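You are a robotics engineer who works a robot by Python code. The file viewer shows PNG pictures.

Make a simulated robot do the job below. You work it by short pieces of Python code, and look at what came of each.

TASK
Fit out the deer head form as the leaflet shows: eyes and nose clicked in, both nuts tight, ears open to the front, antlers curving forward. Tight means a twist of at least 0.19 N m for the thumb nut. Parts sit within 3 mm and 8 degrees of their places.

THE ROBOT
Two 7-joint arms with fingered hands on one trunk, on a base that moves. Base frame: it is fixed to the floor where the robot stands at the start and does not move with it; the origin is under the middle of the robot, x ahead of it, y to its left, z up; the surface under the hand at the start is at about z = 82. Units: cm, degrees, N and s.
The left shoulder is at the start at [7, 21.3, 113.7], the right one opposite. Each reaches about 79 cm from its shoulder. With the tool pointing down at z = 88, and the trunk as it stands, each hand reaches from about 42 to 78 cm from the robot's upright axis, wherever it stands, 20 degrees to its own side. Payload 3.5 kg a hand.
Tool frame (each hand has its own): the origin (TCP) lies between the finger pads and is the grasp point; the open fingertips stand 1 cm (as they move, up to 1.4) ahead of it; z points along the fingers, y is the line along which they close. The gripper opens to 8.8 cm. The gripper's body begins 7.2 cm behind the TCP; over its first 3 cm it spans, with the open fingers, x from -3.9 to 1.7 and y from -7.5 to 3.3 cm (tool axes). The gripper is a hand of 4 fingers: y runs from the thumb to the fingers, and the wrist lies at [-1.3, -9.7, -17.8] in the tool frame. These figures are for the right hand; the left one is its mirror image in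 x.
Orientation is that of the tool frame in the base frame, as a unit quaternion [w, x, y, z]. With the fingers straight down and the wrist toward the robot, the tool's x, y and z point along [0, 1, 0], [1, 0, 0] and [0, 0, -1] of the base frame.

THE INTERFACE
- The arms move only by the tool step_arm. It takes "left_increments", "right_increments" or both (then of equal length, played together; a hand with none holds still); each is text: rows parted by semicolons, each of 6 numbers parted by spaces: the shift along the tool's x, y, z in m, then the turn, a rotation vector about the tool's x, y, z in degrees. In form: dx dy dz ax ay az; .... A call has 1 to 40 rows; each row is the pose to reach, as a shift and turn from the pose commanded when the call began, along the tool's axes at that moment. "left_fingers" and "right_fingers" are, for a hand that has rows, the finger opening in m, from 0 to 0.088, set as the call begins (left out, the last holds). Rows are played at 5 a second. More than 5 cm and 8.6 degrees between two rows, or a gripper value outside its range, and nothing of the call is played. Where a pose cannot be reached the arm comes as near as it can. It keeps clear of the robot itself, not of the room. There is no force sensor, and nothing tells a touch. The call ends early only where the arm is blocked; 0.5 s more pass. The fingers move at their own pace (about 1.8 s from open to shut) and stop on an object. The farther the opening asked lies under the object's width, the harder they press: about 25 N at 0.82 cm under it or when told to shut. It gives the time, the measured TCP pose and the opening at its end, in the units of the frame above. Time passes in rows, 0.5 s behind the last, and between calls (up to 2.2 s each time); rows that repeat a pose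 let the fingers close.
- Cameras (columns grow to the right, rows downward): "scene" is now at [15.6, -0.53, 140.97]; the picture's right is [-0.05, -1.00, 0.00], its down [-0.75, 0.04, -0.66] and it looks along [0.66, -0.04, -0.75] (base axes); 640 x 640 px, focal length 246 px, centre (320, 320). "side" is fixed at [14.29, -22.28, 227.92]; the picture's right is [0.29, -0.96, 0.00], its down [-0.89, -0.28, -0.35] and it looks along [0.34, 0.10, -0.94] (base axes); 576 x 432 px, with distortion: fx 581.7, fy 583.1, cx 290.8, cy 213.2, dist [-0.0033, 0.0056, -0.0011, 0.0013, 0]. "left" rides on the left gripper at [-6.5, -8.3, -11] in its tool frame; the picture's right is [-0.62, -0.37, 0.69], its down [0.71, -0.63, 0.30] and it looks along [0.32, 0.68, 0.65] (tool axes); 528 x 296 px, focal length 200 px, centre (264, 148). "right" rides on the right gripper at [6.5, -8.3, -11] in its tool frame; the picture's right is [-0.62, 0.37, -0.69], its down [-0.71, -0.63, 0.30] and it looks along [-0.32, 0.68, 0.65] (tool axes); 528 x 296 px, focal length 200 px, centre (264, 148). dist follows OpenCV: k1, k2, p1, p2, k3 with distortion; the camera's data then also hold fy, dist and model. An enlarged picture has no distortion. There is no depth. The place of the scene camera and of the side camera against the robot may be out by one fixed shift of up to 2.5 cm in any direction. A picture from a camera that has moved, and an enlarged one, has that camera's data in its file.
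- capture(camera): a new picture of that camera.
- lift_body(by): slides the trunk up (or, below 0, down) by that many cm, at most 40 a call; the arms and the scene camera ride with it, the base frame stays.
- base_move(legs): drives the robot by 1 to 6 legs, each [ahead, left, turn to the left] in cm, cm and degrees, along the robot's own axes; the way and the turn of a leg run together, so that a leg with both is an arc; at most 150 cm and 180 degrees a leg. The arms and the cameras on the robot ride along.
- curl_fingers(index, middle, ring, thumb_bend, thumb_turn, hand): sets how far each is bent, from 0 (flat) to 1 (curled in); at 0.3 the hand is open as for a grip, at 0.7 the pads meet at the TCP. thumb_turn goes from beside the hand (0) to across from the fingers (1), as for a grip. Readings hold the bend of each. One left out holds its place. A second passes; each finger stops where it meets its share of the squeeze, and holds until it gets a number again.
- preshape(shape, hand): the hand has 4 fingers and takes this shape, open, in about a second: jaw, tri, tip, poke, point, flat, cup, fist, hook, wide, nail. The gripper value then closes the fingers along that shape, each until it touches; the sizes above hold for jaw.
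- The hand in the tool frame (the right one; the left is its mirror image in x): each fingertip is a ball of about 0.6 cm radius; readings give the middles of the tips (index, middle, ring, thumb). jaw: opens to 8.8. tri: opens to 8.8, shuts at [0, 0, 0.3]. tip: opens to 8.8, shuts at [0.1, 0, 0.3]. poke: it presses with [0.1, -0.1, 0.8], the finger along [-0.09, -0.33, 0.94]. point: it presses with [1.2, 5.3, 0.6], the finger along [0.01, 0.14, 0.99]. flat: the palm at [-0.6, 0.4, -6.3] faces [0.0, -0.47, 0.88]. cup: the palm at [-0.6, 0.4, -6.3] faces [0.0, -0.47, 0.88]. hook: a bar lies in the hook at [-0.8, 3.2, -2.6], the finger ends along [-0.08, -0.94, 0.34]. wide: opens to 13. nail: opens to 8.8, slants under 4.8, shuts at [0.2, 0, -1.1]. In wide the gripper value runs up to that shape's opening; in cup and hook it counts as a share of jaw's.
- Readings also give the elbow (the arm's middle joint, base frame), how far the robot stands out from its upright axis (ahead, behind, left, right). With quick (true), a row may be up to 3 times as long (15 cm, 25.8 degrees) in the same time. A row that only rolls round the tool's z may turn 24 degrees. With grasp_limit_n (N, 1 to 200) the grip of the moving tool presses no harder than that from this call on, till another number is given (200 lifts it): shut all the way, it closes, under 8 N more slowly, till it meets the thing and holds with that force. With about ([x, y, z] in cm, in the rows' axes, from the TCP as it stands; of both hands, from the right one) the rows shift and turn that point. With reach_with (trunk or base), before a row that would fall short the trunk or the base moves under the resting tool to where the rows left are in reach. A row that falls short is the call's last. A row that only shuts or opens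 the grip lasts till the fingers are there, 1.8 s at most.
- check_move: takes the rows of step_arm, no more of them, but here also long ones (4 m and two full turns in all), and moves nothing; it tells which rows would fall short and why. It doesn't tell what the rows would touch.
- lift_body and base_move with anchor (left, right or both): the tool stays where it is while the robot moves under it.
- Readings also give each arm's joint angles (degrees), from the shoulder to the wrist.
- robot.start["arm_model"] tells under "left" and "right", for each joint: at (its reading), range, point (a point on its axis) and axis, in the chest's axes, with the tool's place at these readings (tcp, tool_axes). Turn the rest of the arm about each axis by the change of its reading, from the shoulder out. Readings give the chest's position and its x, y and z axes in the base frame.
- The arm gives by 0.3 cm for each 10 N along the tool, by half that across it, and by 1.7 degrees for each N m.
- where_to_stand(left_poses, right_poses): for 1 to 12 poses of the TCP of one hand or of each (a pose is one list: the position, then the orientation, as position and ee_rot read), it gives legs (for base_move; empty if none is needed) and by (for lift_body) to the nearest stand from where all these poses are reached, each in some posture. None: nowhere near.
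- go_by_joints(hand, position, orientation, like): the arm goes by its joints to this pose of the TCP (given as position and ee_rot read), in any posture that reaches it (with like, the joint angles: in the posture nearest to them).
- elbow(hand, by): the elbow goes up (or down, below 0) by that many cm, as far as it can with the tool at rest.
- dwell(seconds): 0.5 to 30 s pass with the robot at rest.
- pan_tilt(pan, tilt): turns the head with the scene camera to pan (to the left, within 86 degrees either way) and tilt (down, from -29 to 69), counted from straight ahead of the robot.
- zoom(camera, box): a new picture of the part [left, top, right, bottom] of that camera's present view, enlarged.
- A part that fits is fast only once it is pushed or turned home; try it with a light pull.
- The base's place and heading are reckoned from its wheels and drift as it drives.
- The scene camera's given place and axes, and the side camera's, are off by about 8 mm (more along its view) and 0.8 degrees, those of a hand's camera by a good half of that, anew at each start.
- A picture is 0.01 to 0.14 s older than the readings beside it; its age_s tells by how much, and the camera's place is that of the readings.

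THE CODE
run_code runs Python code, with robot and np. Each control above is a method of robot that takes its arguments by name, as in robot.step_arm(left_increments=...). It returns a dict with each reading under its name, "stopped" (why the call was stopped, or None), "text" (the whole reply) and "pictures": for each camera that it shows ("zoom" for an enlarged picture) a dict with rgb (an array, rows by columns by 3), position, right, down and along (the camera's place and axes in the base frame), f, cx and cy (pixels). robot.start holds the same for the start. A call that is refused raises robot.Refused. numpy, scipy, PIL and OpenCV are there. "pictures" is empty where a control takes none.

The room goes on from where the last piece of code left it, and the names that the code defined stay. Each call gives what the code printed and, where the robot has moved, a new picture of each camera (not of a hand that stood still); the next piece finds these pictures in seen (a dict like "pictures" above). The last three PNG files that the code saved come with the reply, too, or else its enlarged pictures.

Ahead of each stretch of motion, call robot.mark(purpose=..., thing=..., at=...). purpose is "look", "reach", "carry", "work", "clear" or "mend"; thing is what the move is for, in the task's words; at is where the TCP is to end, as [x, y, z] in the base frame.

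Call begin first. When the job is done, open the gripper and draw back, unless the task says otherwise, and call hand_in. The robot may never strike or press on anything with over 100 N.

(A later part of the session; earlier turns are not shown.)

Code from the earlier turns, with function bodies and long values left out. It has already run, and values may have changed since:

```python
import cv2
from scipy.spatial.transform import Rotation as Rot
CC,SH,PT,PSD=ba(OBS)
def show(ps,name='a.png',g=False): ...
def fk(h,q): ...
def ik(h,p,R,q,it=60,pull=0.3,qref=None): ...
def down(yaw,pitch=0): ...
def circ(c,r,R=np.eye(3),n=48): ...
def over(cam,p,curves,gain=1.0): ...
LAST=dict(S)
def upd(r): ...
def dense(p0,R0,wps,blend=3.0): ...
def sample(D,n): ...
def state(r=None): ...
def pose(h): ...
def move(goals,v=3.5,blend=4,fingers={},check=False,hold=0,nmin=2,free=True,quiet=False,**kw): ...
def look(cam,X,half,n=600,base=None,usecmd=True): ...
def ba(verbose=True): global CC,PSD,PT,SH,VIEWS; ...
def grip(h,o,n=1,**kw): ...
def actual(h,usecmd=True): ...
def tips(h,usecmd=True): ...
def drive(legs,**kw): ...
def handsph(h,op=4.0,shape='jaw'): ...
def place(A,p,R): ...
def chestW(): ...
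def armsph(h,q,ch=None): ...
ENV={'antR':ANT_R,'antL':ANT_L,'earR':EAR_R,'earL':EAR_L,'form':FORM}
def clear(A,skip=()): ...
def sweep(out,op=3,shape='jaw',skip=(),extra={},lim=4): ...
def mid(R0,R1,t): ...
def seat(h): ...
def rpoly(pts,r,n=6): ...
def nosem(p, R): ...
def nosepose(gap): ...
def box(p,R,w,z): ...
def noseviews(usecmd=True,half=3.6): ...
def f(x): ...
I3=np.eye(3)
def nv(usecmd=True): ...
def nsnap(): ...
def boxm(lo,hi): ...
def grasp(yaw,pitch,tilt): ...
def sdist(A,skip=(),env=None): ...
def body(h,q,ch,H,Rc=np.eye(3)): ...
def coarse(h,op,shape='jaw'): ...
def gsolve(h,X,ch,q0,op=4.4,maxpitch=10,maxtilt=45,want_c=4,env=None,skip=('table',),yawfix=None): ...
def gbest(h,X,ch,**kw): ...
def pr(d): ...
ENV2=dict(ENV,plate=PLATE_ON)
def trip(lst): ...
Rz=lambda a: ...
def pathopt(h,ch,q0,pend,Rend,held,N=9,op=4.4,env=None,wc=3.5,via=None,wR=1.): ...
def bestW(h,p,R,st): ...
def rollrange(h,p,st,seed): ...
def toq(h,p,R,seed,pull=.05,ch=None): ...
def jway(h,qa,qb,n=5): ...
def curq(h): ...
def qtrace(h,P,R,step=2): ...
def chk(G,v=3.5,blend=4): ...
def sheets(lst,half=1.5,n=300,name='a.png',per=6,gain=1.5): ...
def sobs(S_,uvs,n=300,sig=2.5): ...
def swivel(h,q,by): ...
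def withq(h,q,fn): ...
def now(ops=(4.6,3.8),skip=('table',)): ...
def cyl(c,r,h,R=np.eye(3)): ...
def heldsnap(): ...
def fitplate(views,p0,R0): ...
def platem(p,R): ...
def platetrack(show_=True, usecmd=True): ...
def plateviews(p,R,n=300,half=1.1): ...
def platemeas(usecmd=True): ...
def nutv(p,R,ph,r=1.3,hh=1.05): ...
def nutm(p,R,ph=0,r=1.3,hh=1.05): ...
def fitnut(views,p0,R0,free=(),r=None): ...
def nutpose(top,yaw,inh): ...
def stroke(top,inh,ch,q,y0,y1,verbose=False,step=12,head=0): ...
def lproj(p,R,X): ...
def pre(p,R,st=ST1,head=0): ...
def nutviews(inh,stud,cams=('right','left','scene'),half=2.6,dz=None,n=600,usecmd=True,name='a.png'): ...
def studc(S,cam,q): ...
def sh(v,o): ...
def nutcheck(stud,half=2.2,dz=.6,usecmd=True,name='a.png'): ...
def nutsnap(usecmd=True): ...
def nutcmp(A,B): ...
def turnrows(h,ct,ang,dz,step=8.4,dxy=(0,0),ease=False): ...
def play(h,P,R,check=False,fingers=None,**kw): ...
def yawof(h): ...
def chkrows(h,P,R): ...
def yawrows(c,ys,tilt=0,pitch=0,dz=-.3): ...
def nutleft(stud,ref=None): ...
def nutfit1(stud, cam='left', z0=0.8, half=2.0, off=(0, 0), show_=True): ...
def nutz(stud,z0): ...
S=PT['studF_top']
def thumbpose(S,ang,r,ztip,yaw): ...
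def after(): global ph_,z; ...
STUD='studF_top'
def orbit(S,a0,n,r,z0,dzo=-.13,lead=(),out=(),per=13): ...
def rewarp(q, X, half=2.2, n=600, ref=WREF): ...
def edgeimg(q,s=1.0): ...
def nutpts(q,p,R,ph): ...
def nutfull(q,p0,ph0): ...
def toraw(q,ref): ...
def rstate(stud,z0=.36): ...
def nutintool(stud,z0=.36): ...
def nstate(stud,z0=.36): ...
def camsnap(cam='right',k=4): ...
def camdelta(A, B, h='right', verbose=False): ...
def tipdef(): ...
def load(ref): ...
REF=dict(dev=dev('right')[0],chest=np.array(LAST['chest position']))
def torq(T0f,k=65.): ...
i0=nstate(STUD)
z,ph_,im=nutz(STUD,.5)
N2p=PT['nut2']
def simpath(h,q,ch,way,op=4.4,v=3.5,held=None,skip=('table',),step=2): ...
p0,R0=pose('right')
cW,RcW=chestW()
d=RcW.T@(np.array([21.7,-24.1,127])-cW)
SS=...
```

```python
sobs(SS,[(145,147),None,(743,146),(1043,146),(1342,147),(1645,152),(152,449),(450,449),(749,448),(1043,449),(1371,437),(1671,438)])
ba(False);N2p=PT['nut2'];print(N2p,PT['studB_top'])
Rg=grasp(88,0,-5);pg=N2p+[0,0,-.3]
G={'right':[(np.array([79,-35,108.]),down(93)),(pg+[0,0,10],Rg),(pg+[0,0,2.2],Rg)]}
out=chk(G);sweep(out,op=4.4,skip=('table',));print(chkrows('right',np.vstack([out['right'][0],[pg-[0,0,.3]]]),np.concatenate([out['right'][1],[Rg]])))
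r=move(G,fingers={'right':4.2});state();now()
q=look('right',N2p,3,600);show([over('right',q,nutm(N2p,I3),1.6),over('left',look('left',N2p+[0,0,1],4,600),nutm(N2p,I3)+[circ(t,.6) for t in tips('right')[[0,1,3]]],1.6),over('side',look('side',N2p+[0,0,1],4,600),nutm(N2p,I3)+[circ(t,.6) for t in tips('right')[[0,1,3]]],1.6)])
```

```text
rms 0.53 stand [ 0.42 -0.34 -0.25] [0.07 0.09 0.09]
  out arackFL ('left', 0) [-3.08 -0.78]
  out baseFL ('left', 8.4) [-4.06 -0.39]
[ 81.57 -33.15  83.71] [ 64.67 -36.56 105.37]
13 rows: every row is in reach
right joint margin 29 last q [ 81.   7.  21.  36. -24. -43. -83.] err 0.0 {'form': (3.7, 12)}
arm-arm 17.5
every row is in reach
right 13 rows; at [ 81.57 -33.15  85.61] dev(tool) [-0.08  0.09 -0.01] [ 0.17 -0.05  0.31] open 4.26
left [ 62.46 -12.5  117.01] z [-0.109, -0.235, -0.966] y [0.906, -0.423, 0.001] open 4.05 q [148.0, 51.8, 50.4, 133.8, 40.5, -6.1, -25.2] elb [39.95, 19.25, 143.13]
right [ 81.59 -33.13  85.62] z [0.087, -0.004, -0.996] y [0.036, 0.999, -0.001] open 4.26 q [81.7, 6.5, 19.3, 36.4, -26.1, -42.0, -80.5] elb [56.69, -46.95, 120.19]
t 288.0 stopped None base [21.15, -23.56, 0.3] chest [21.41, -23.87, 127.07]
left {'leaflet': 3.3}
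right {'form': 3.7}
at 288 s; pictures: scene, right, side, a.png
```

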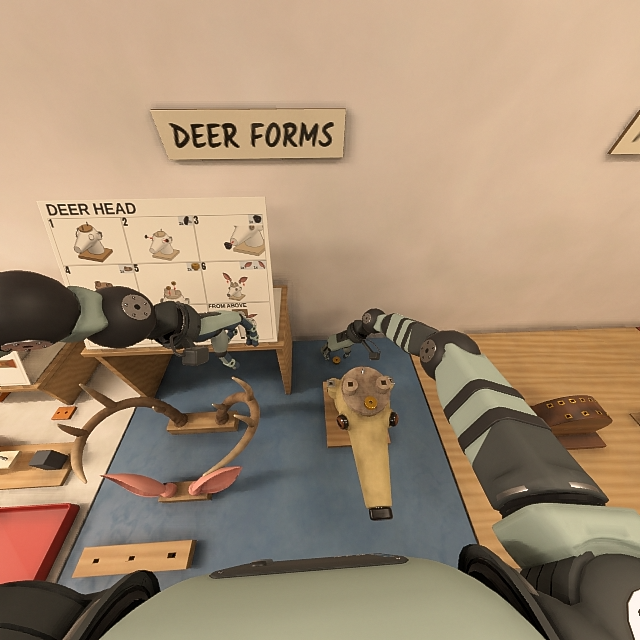

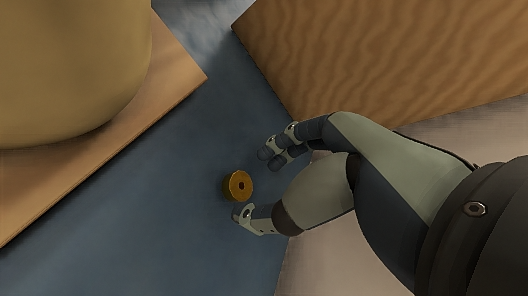

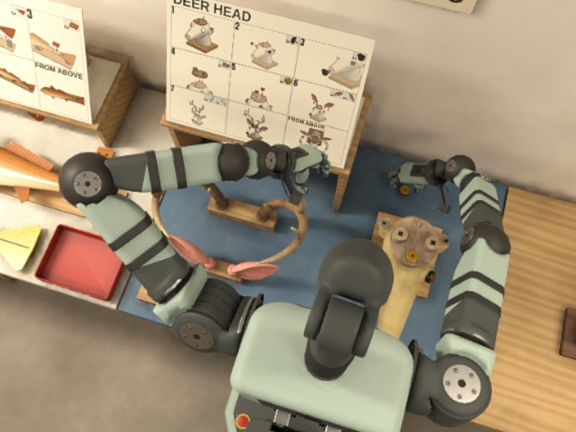

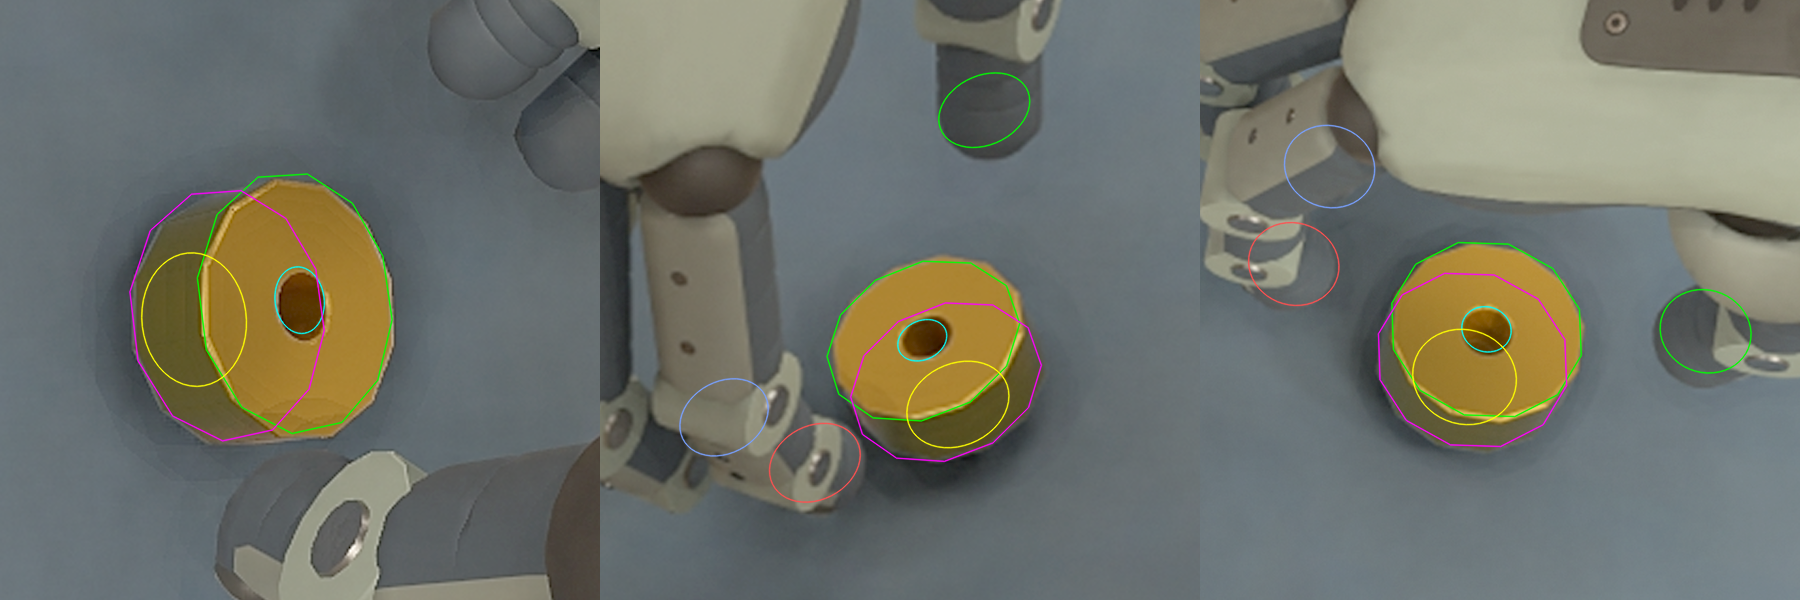

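```python
r=move({'right':[(pg+[-.05,-.06,.03],Rg)]},v=1.0)
r=grip('right',0,n=5,grasp_limit_n=10)
pa,Ra=actual('right');q=look('right',N2p,2.4,600)
INN=np.r_[Ra.T@(N2p-pa),np.degrees(Rot.from_matrix(Ra.T).as_rotvec())];print(INN)
show([over('right',q,nutm(N2p,I3),1.6)],'b.png')
SB=PT['studB_top'];p0,R0=pose('right')
pe,Re=nutpose(SB+[0,0,4.2],188,INN);Rm=nutpose(SB,150,INN)[1]
G={'right':[(p0+[0,0,4],R0),(np.array([80,-33.8,100.]),nutpose(SB,100,INN)[1]),(np.array([73,-35.5,111.5]),Rm),(pe+[1,0,1.8],nutpose(SB,183,INN)[1]),(pe,Re)]}
out=chk(G);sweep(out,op=2,skip=('table',),extra={'right':np.array([[0,0,.6,1.5]])});qtrace('right',*out['right'],3)
ys=np.arange(188,80,-8);PP=np.array([nutpose(SB+[0,0,.8],y,INN)[0] for y in ys]);RR=np.array([nutpose(SB,y,INN)[1] for y in ys])
print(chkrows('right',np.vstack([out['right'][0],PP]),np.concatenate([out['right'][1],RR])))
```

```text
right 3 rows; at [ 81.52 -33.21  83.44] dev(tool) [ 0.08 -0.17  0.03] [0.17 0.07 0.31] open 4.26
right open 2.03 tips [[0.77, 1.46, 0.26], [-0.68, 1.66, 0.27], [-2.05, -0.62, -5.22], [-0.01, -1.63, 0.2]] dev [ 0.05 -0.13  0.03] [0.13 0.05 0.25] None
[  -0.15    0.14   -0.3    -3.38 -175.04    0.24]
20 rows: every row is in reach
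right joint margin 14 last q [ 125.   -7.   -4.   75.  -70.  -82. -121.] err 0.0 {'form': (1.8, 19), 'plate': (2.6, 19)}
arm-arm 17.8
1 [ 82. -33.  85.] [ 77.   6.  22.  29. -25. -46. -82.] 0.0 [ 57. -47. 118.]
4 [ 81. -34.  94.] [ 96.   8.  15.  51. -31. -44. -80.] 0.0 [ 58. -49. 128.]
7 [ 79. -34. 102.] [107.  10.  14.  56. -37. -56. -83.] 0.0 [ 57. -50. 133.]
10 [ 76. -35. 106.] [110.  10.  16.  55. -44. -72. -89.] 0.0 [ 57. -50. 135.]
13 [ 73. -35. 111.] [114.  11.  21.  55. -48. -88. -96.] 0.0 [ 56. -50. 136.]
16 [ 69. -36. 111.] [ 119.    7.   15.   64.  -58.  -91. -104.] 0.0 [ 56. -48. 139.]
19 [ 65. -37. 110.] [ 124.   -4.   -1.   74.  -70.  -85. -117.] 0.0 [ 54. -43. 141.]
every row is in reach
at 291 s; pictures: scene, right, side, b.png
```

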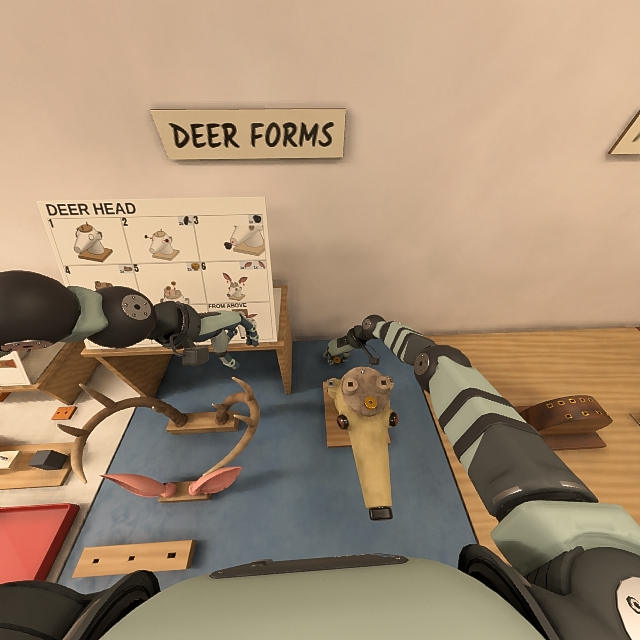

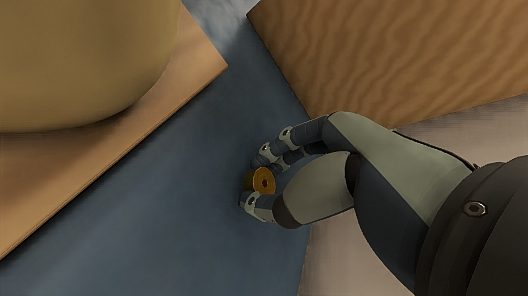

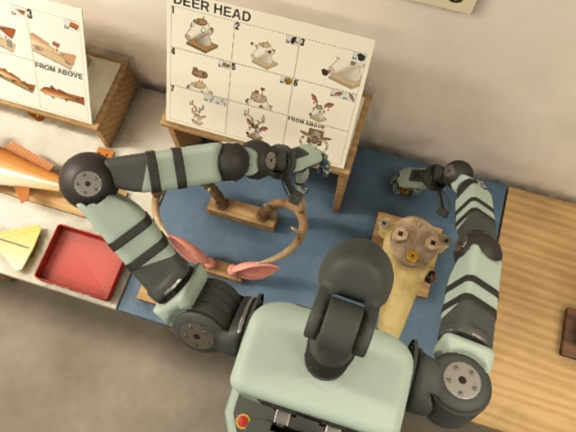

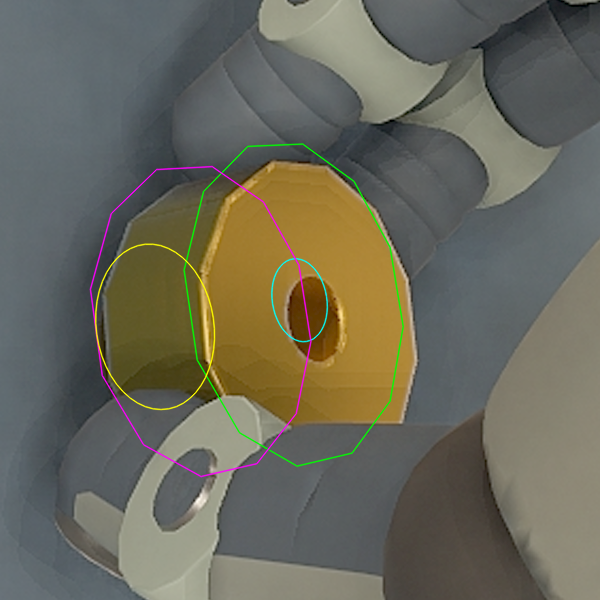

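```python
robot.mark(purpose="carry",thing="second thumb nut",at=[64.7,-36.6,105.8])
INN[:3]=[-.33,.14,-.3]
pe,Re=nutpose(SB+[0,0,3.6],188,INN)
G['right'][-2:]=[(pe+[1,0,2.2],nutpose(SB,183,INN)[1]),(pe,Re)]
r=move(G);print(LAST['right_fingertips'])
WREF=look('left',PT['earL'],1.5,450)
Q,p,R=nutviews(INN,'studB_top',half=3.3,cams=('right','left','scene'))
show([over(c,Q[c],[],1.7) for c in Q],'b.png')
```

```text
right 20 rows; at [ 64.86 -36.84 108.64] dev(tool) [-0.14 -0.04  0.11] [-0.01 -0.11  0.22] open 1.87
[[0.77, 1.27, 0.26], [-0.77, 1.55, 0.3], [-2.04, -0.25, -5.47], [-0.05, -1.62, 0.19]]
nut top - stud top [0.02 0.03 3.48] axis [ 0. -0.  1.]
at 296 s; pictures: scene, right, side, a.png, b.png
```

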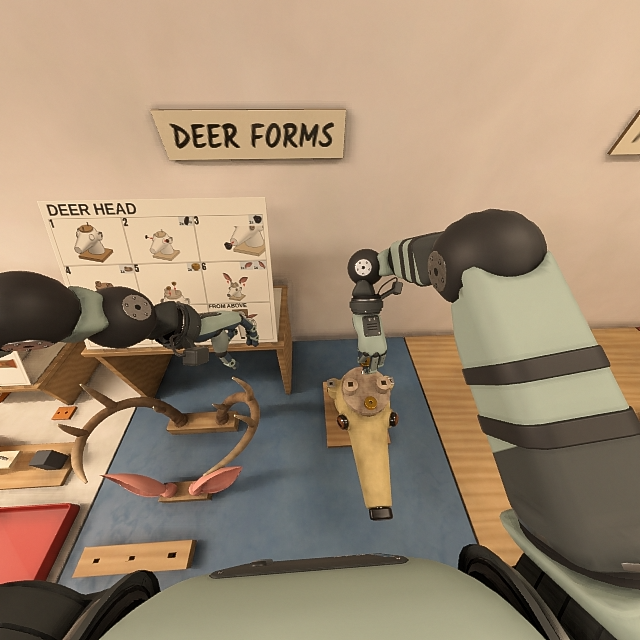

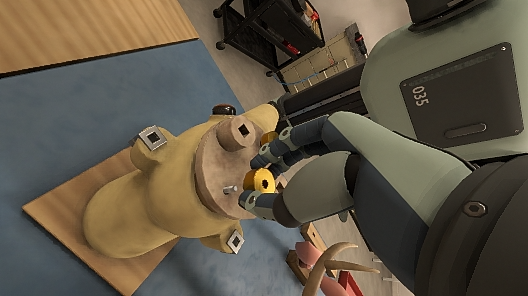

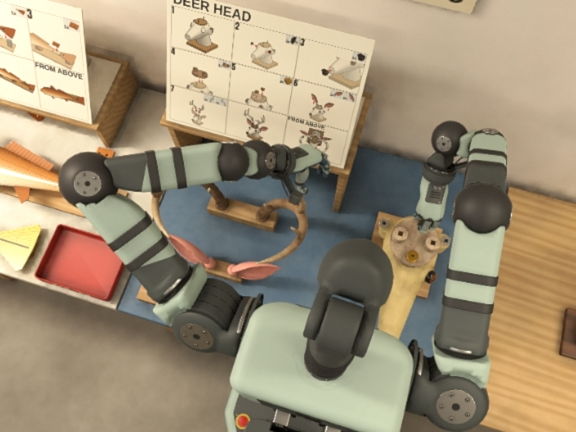

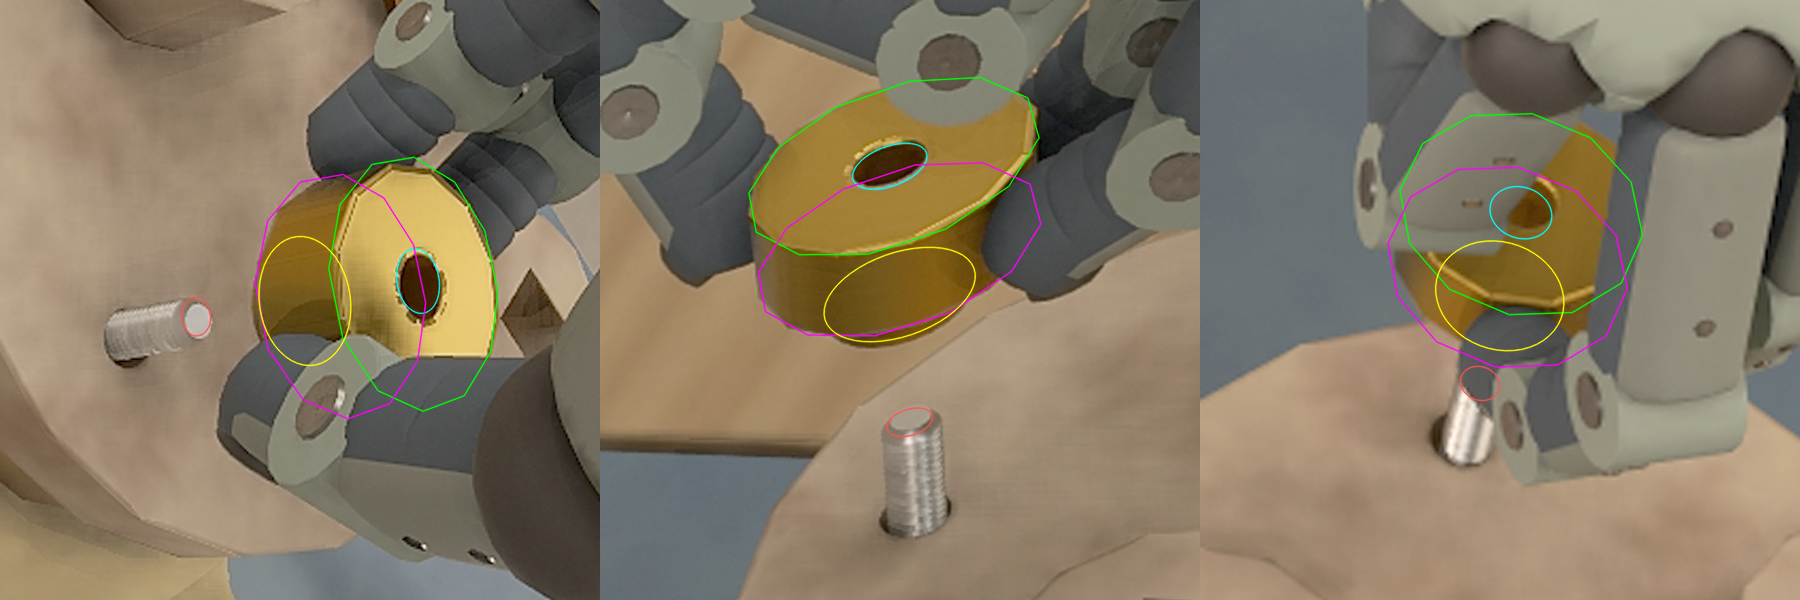

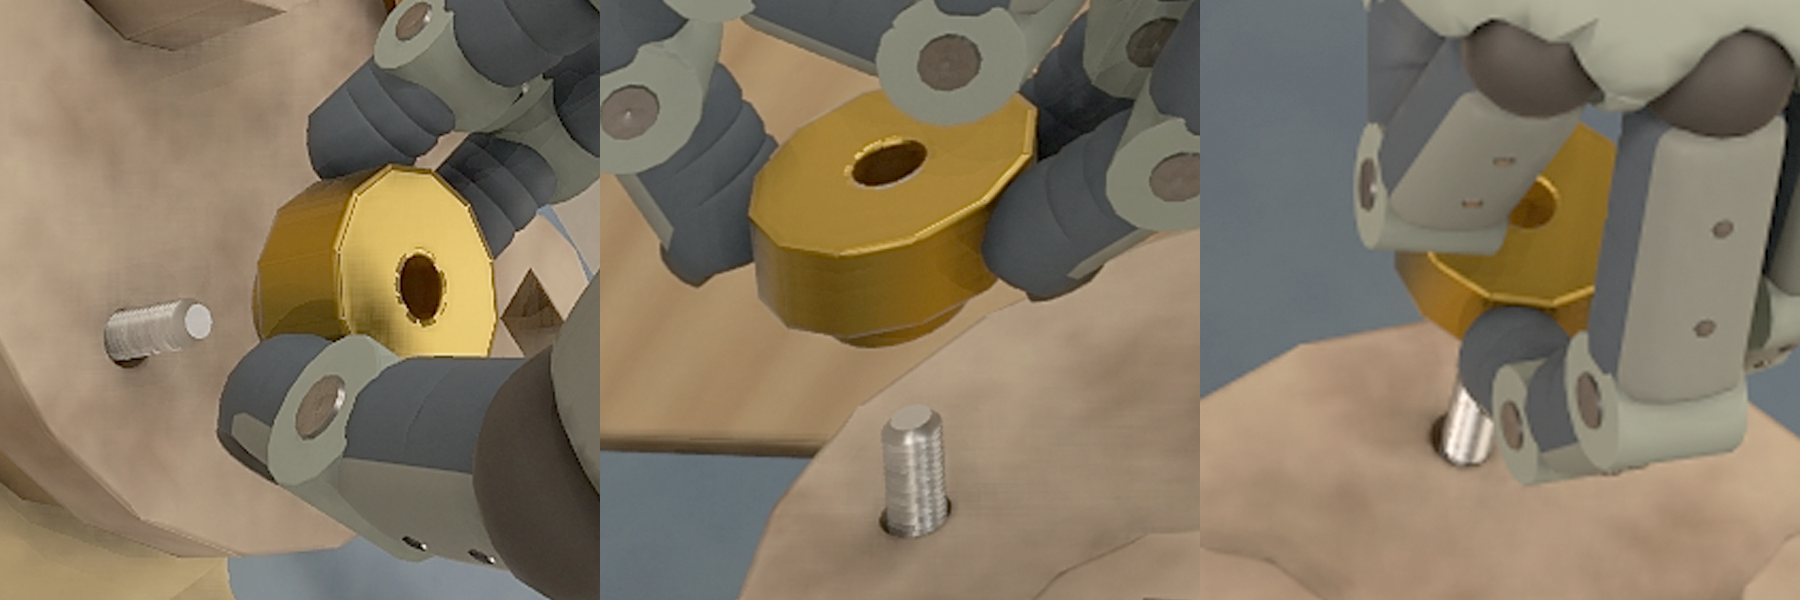

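```python
S=SB;STUD='studB_top'
views=[(Q['right'],[(389,165),(430,170),(470,204),(495,260),(335,255),(354,197),(341,318)],[(278,211),(259,261)],[(420,288)]),
(Q['left'],[(1031,157),(985,203),(913,241),(838,255),(778,246),(750,215),(756,178),(799,131)],[(758,294),(787,327),(845,340),(920,325)],[(888,164)])]
sv=(Q['scene'],[(1490,298),(1553,305),(1583,126)],[(1396,268),(1422,312)],[(1533,203)])
pn,Rn,ph=fitnut(views+[sv],p,R,free=('scene',))
pn2,Rn2,ph=fitnut([sh(views[0],np.array([0.,4])),sh(views[1],np.array([0.,-5])),sv],p,R,free=('scene',))
print(pn-S,pn2-S,Rn2[:,2],'bottom',pn2-1.72*Rn2[:,2]-S)
show([over(c,Q[c],nutm(pn,Rn,ph)+studc(S,c,Q[c]),1.7) for c in Q])
```

```text
rms 3.7386572764373427 r,h [1.28 1.07] offs [-0.27  1.71  0.83 -0.42  9.78 -6.93]
rms 3.5144572348597296 r,h [1.29 1.07] offs [  0.01  -0.19  -0.07   0.09  11.58 -10.75]
[0.02 0.06 3.5 ] [0.   0.08 3.47] [ 0.   -0.01  1.  ] bottom [-0.    0.1   1.75]
at 296 s; pictures: a.png
```

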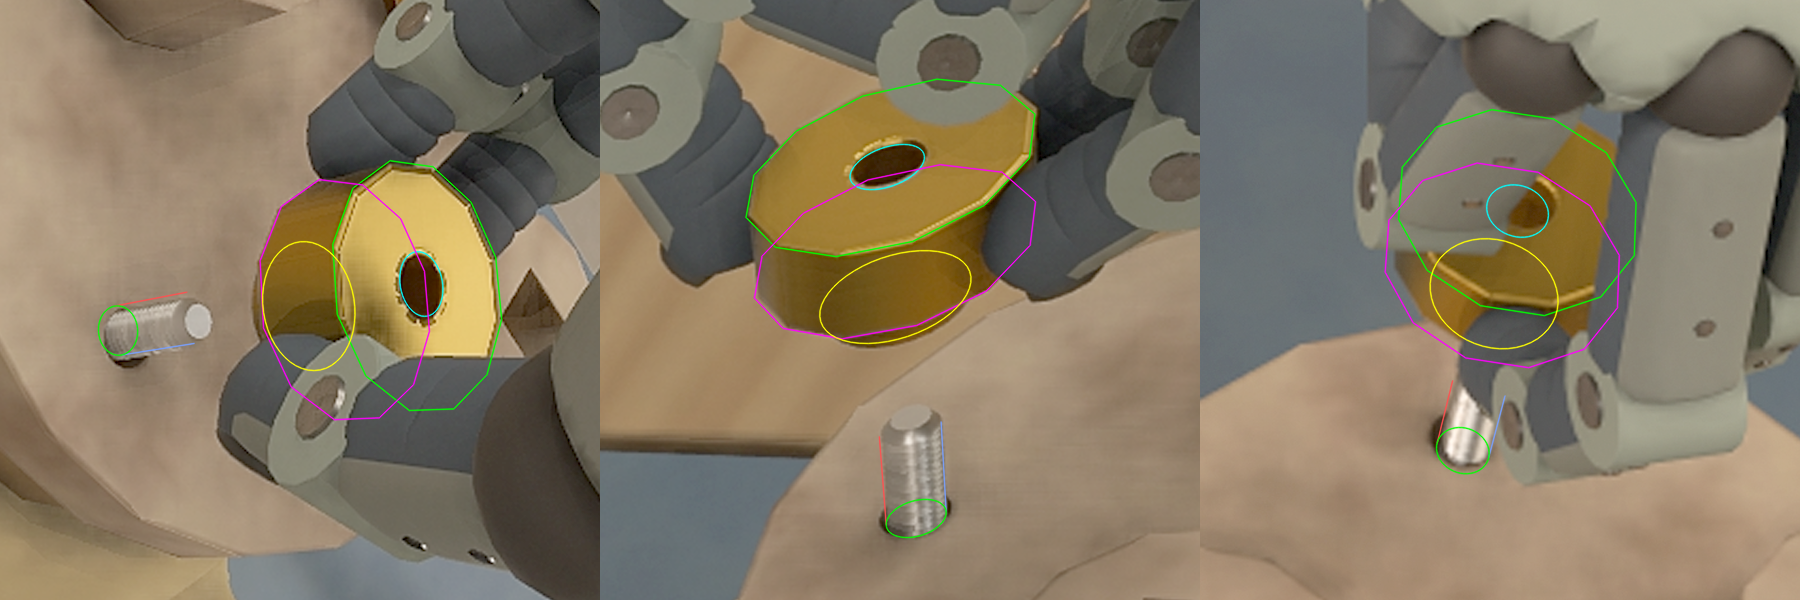

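```python
pa,Ra=actual('right');INN=np.r_[Ra.T@(pn-pa),np.degrees(Rot.from_matrix(Ra.T@Rn).as_rotvec())];NPH=ph;RO=pn-pn2
p0,R0=pose('right');c=np.array([0,-.08,0]);N0=nutsnap()
r=move({'right':[(p0+c+[0,0,-.9],R0),(p0+c+[0,0,-2.1],R0)]},v=.4,blend=.3,free=False)
N1=nutsnap();nutcmp(N0,N1);Q=nutcheck(STUD,dz=.4)
```

```text
right 8 rows; at [ 64.86 -36.89 106.52] dev(tool) [-0.02 -0.05  0.02] [-0.01 -0.09  0.18] open 1.73
  hand [-0.01  0.  ] 0.95
  left [0.06 0.11] 0.85
  w [-0.1  -0.02] 0.98
model nut top - stud top [ 0.01 -0.02  1.41]
at 298 s; pictures: scene, right, side, a.png
```

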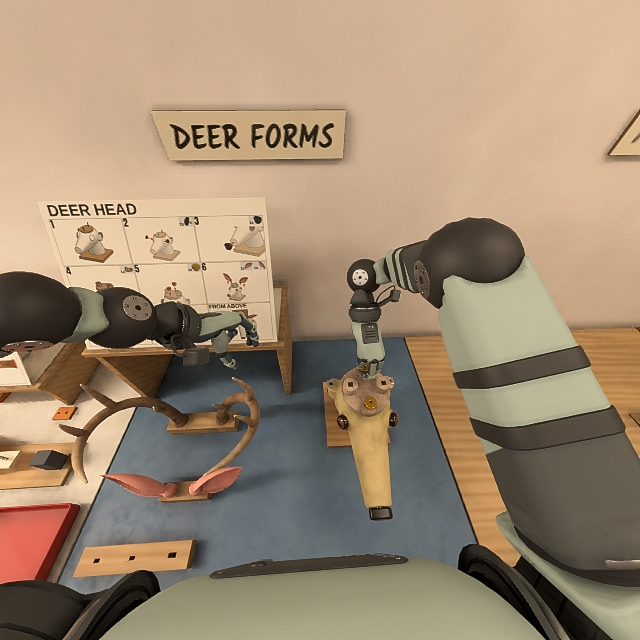

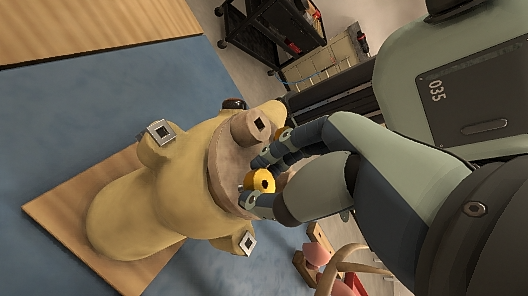

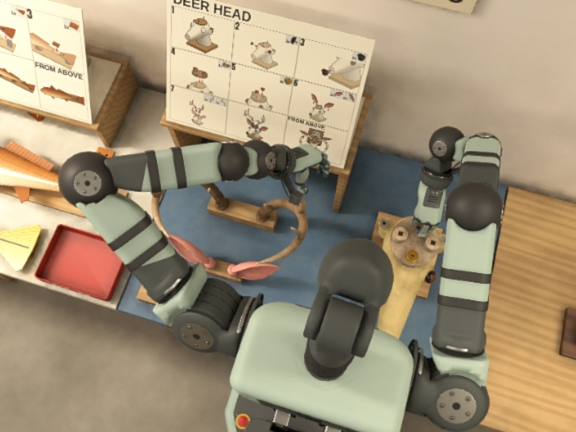

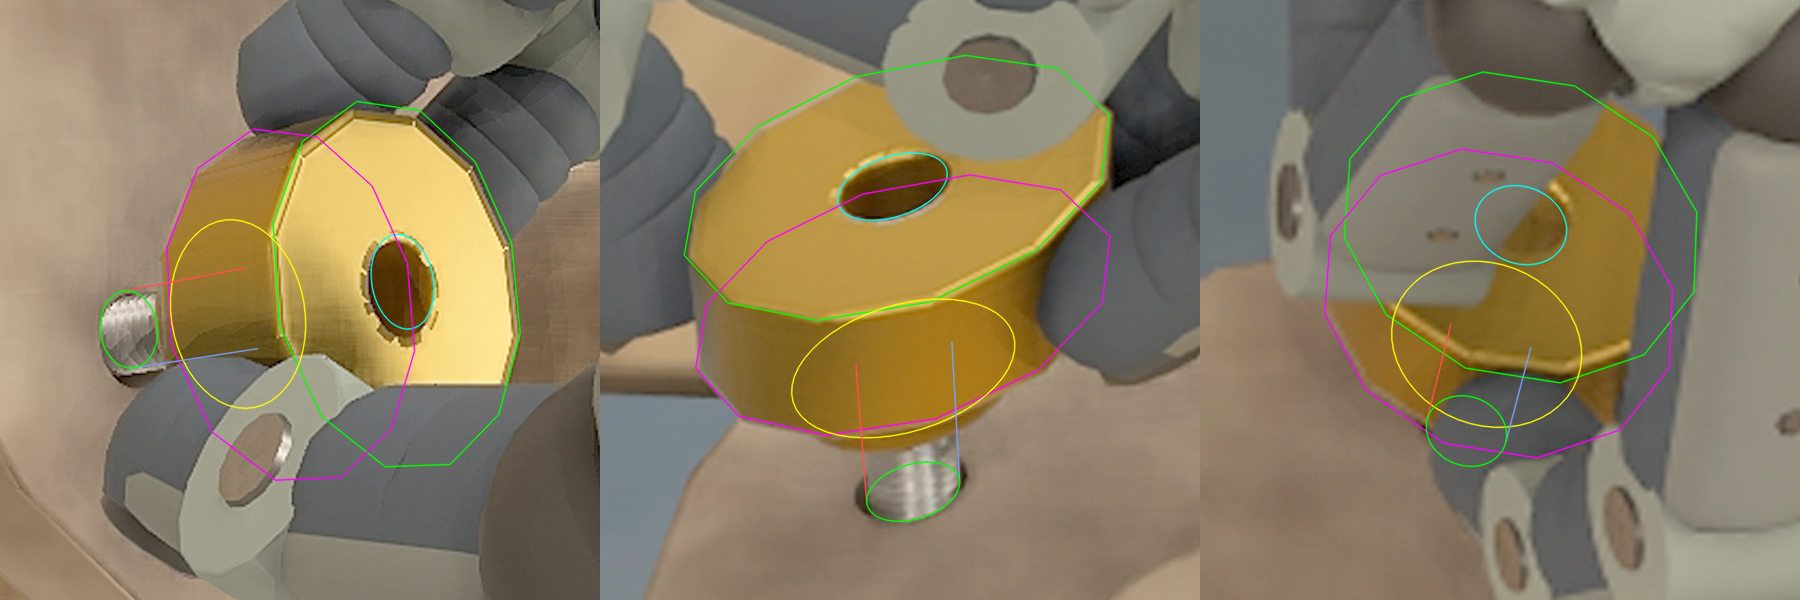

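```python
robot.mark(purpose="work",thing="second thumb nut",at=[64.7,-36.6,105.6])
p0,R0=pose('right');c=p0+R0@INN[:3];print(c-S)
P=[p0+[0,0,-.82*k/5] for k in range(1,6)];R=[R0]*5
for k in range(1,12):
    a=-92*k/11;P.append(c+Rz(a)@(p0-c)+[0,0,-.82-.04*k/11]);R.append(Rz(a)@R0)
r=play('right',np.array(P),np.array(R))
print(LAST['right_fingertips']);z,ph_,im=nutz(STUD,.9);RO=np.array([0,0,.05]);i1=nstate(STUD,z)
show([im,cv2.resize(i1,(600,600)),over('scene',look('scene',S+[0,0,0],2.6,600),nutm(S+[0,0,z],I3,ph_),1.6)])
```

```text
[ 0.01 -0.02  1.51]
right 16 rows 3.6 s; at [ 64.36 -36.74 105.66] yaw 96 dev [ 0.01  0.06 -0.06] [-0.24  0.23  0.38] open 1.99 q [139.   3. -10. 114. -46. -24. -87.]
[[0.75, 1.23, 0.26], [-0.81, 1.76, 0.3], [-2.04, -0.25, -5.47], [-0.11, -1.48, 0.19]]
nut top above stud top 0.818 phase 21.0 du 6.2 ref [-12.69  -6.19] 0.99
yaw 96.0 phase 9.3 phase-yaw 3.3 nut in tool [-0.48  0.04 -0.55] dev [ 0.01  0.06 -0.06] [-0.24  0.23  0.38] tips [[0.75, 1.23, 0.26], [-0.81, 1.76, 0.3], [-0.11, -1.48, 0.19]] chest [21.31, -23.69, 126.93]
at 302 s; pictures: scene, right, side, a.png
```

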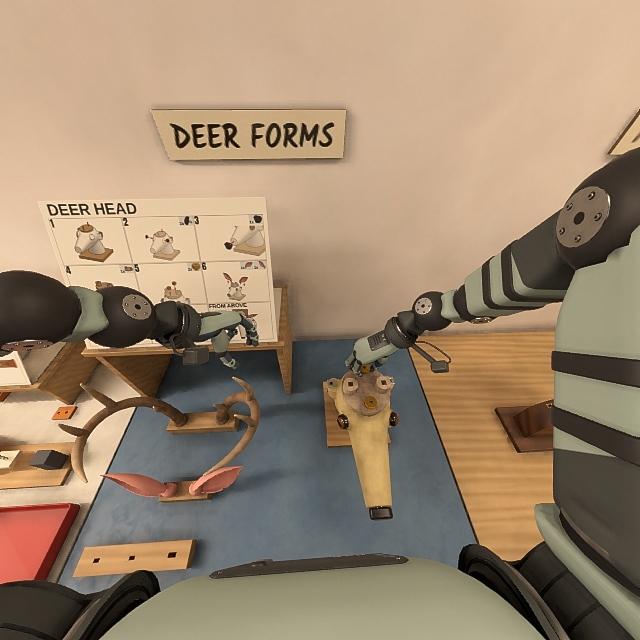

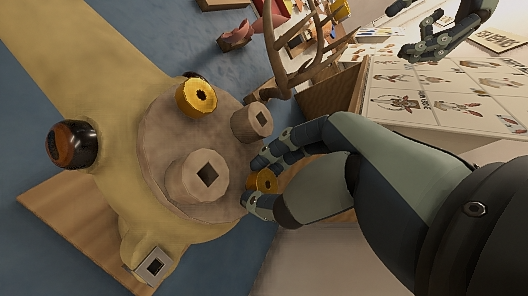

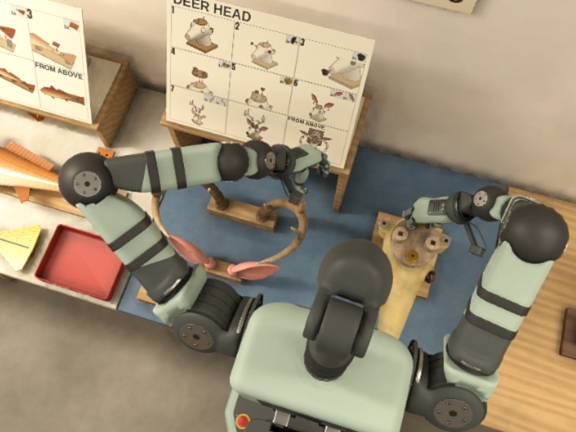

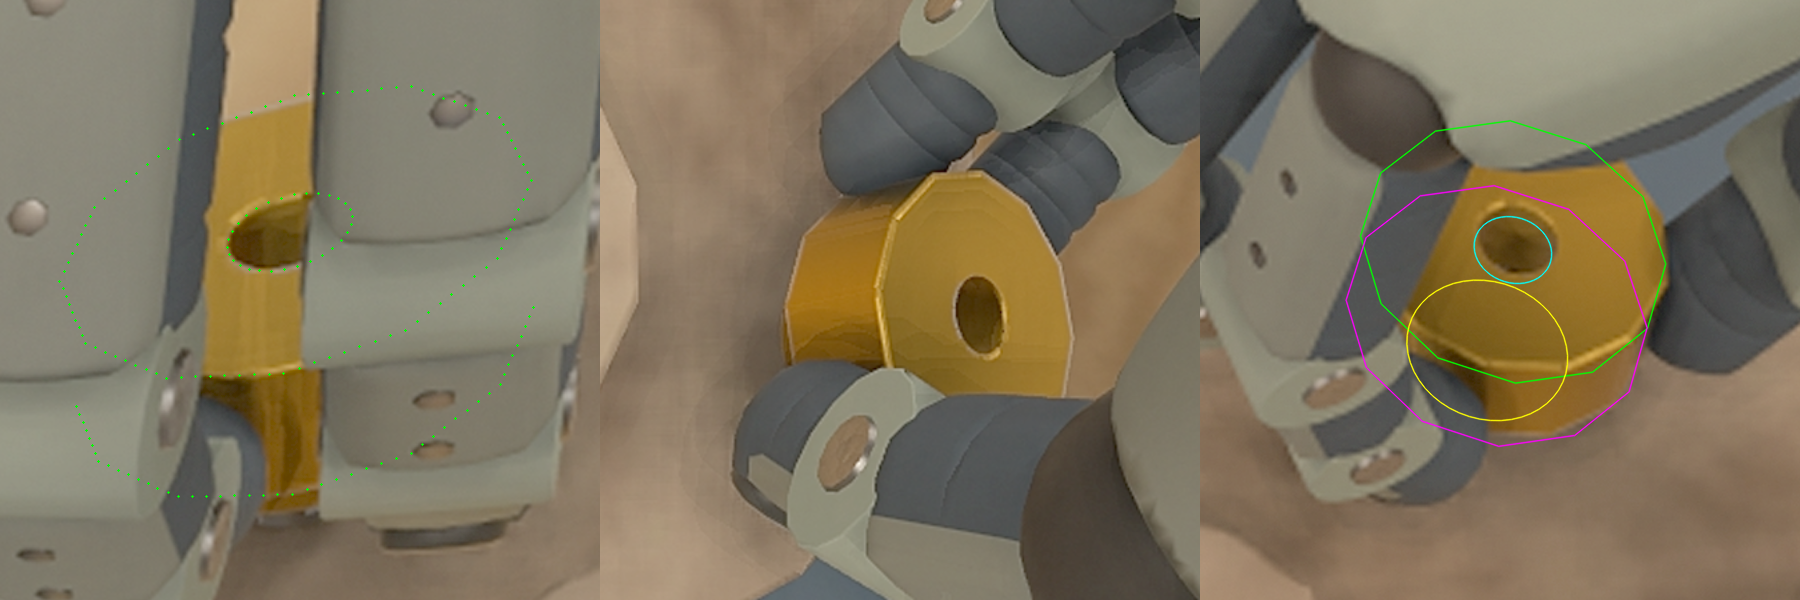

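```python
CO=np.array([.1,-.02,.12]);YS=96;TH=np.array([.03,-4.75,.22])
p0,R0=pose('right');pe,Re=thumbpose(S,YS-180,2.3,S[2]+.25,YS)
P=[p0+(pe-p0)*t for t in(.05,.2,.4,.6,.8,1)];R=[mid(R0,Re,t) for t in(.2,.4,.6,.8,1,1)]
Po,Ro,A1,Z1=orbit(S,YS-180,34,1.35,S[2]+.25,dzo=-.05,lead=(1.75,1.45),out=(1.5,2.1),per=18)
P=np.vstack([P,Po]);R=np.concatenate([R,Ro]);print(chkrows('right',P,R),A1%360)
r=play('right',P,R,fingers=8.4)
def nutz2(z0):
    out=[]
    z,ph_,im=nutz(STUD,z0);q=look('scene',S+[0,0,0],2.2,600)
    show([im,over('scene',q,nutm(S+[0,0,z],I3,ph_),1.6),over('right',look('right',S+[0,0,0],2.6,600),[],1.6)]);return z,ph_
print(LAST['right_fingertips'][3]);z,ph_=nutz2(.9)
```

```text
every row is in reach 316.0
right 40 rows 8.5 s; at [ 65.82 -33.31 105.86] yaw 96 dev [-0.01  0.12 -0.01] [-0.11 -0.01 -0.17] open 8.02 q [136.   1.  -4. 106. -45. -28. -77.]
[0.21, -4.89, 0.06]
nut top above stud top 0.751 phase 9.9 du 3.5 ref [-3.39  5.98] 0.99
at 311 s; pictures: scene, right, side, a.png
```

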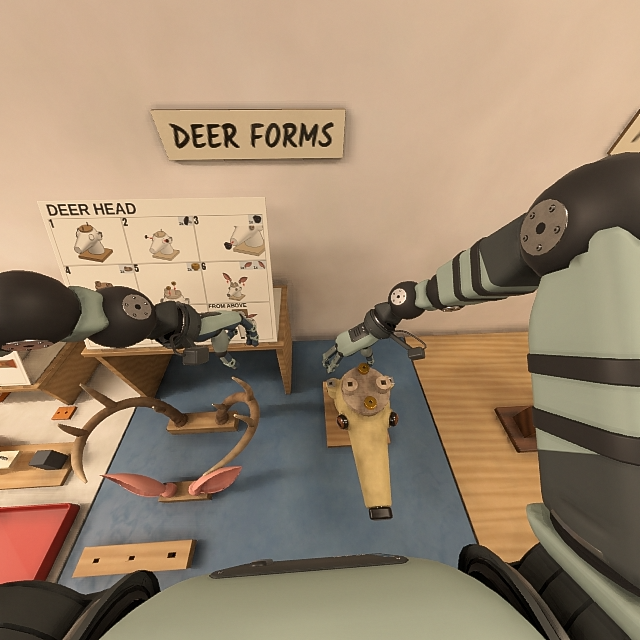

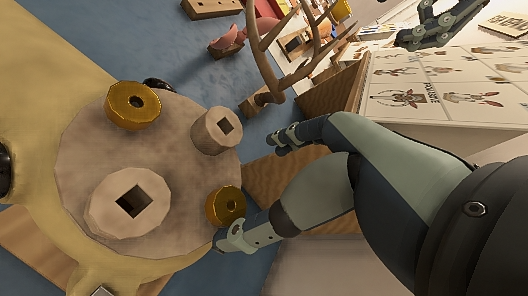

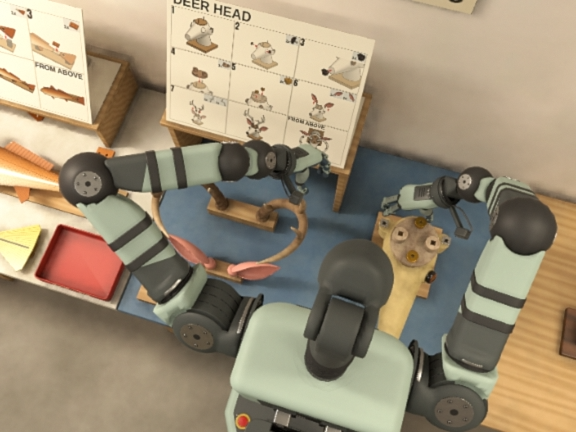

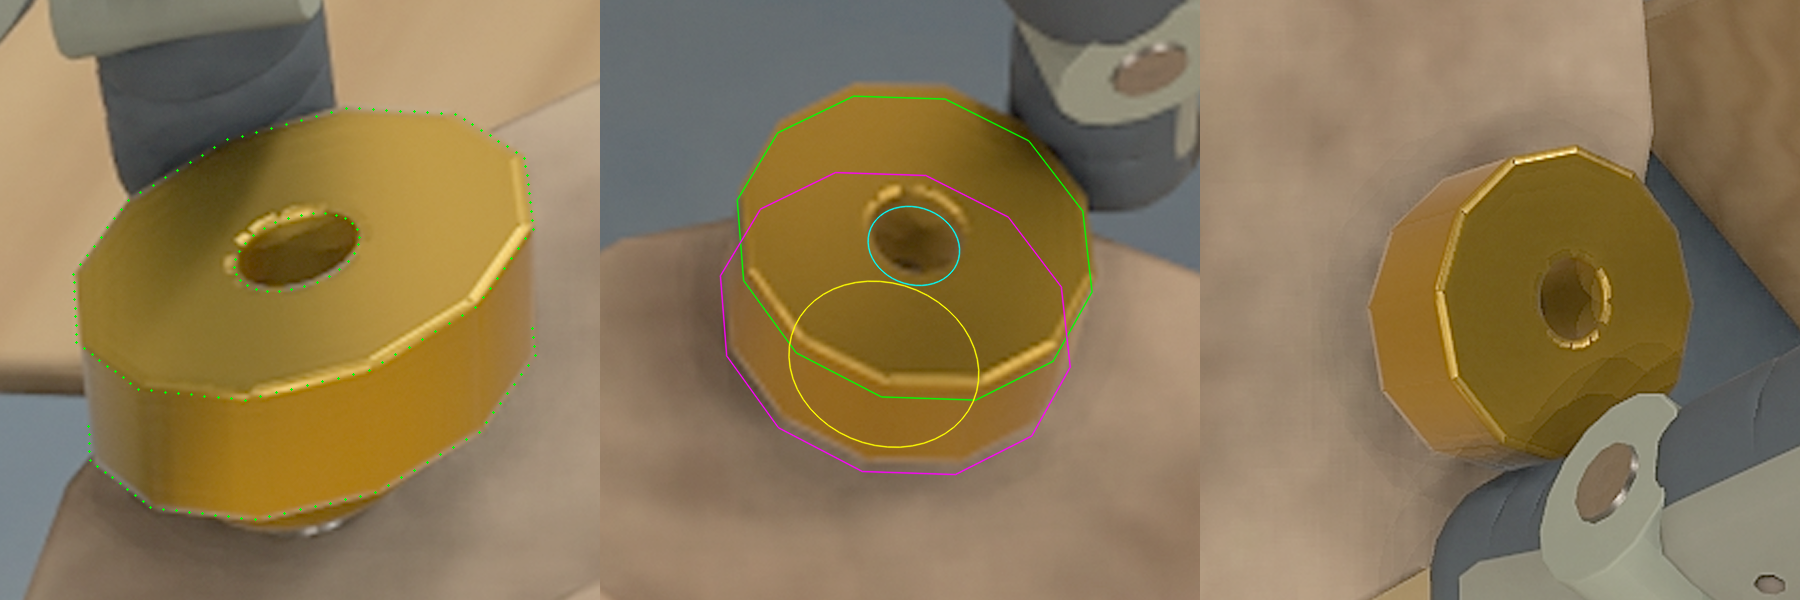

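```python
zF=nutz('studF_top',.5)[0];print('seated front nut reads',zF)
for k in range(2):
    P,R,A1,Z1=orbit(S,A1,40,1.3,S[2]+z-.55,dzo=-.04,lead=(1.5,),out=(2.0,),per=10)
    r=play('right',P,R);zo=z;z,ph_=nutz2(z+.1);print('sank',zo-z)
    if r['stopped'] or zo-z<.1 or z<zF+.03: break
```

```text
nut top above stud top 0.448 phase 23.5 du -0.2 ref [-3.39  5.98] 0.99
seated front nut reads 0.4484197720354416
right 40 rows 8.5 s; at [ 65.75 -33.24 105.75] yaw 96 dev [0.05 0.08 0.04] [-0.22 -0.13 -0.17] open 7.98 q [135.   1.  -4. 106. -45. -28. -77.]
nut top above stud top 0.614 phase 14.0 du 0.3 ref [-29.3   16.76] 0.99
sank 0.13696893359745788
right 40 rows 8.7 s; at [ 65.75 -33.24 105.61] yaw 96 dev [-0.   -0.01 -0.03] [-0.11 -0.01 -0.17] open 8.04 q [135.   1.  -4. 106. -45. -28. -77.]
nut top above stud top 0.494 phase 27.8 du -1.5 ref [-12.1   -6.85] 0.99
sank 0.12049930712089746
at 328 s; pictures: scene, side, a.png
```

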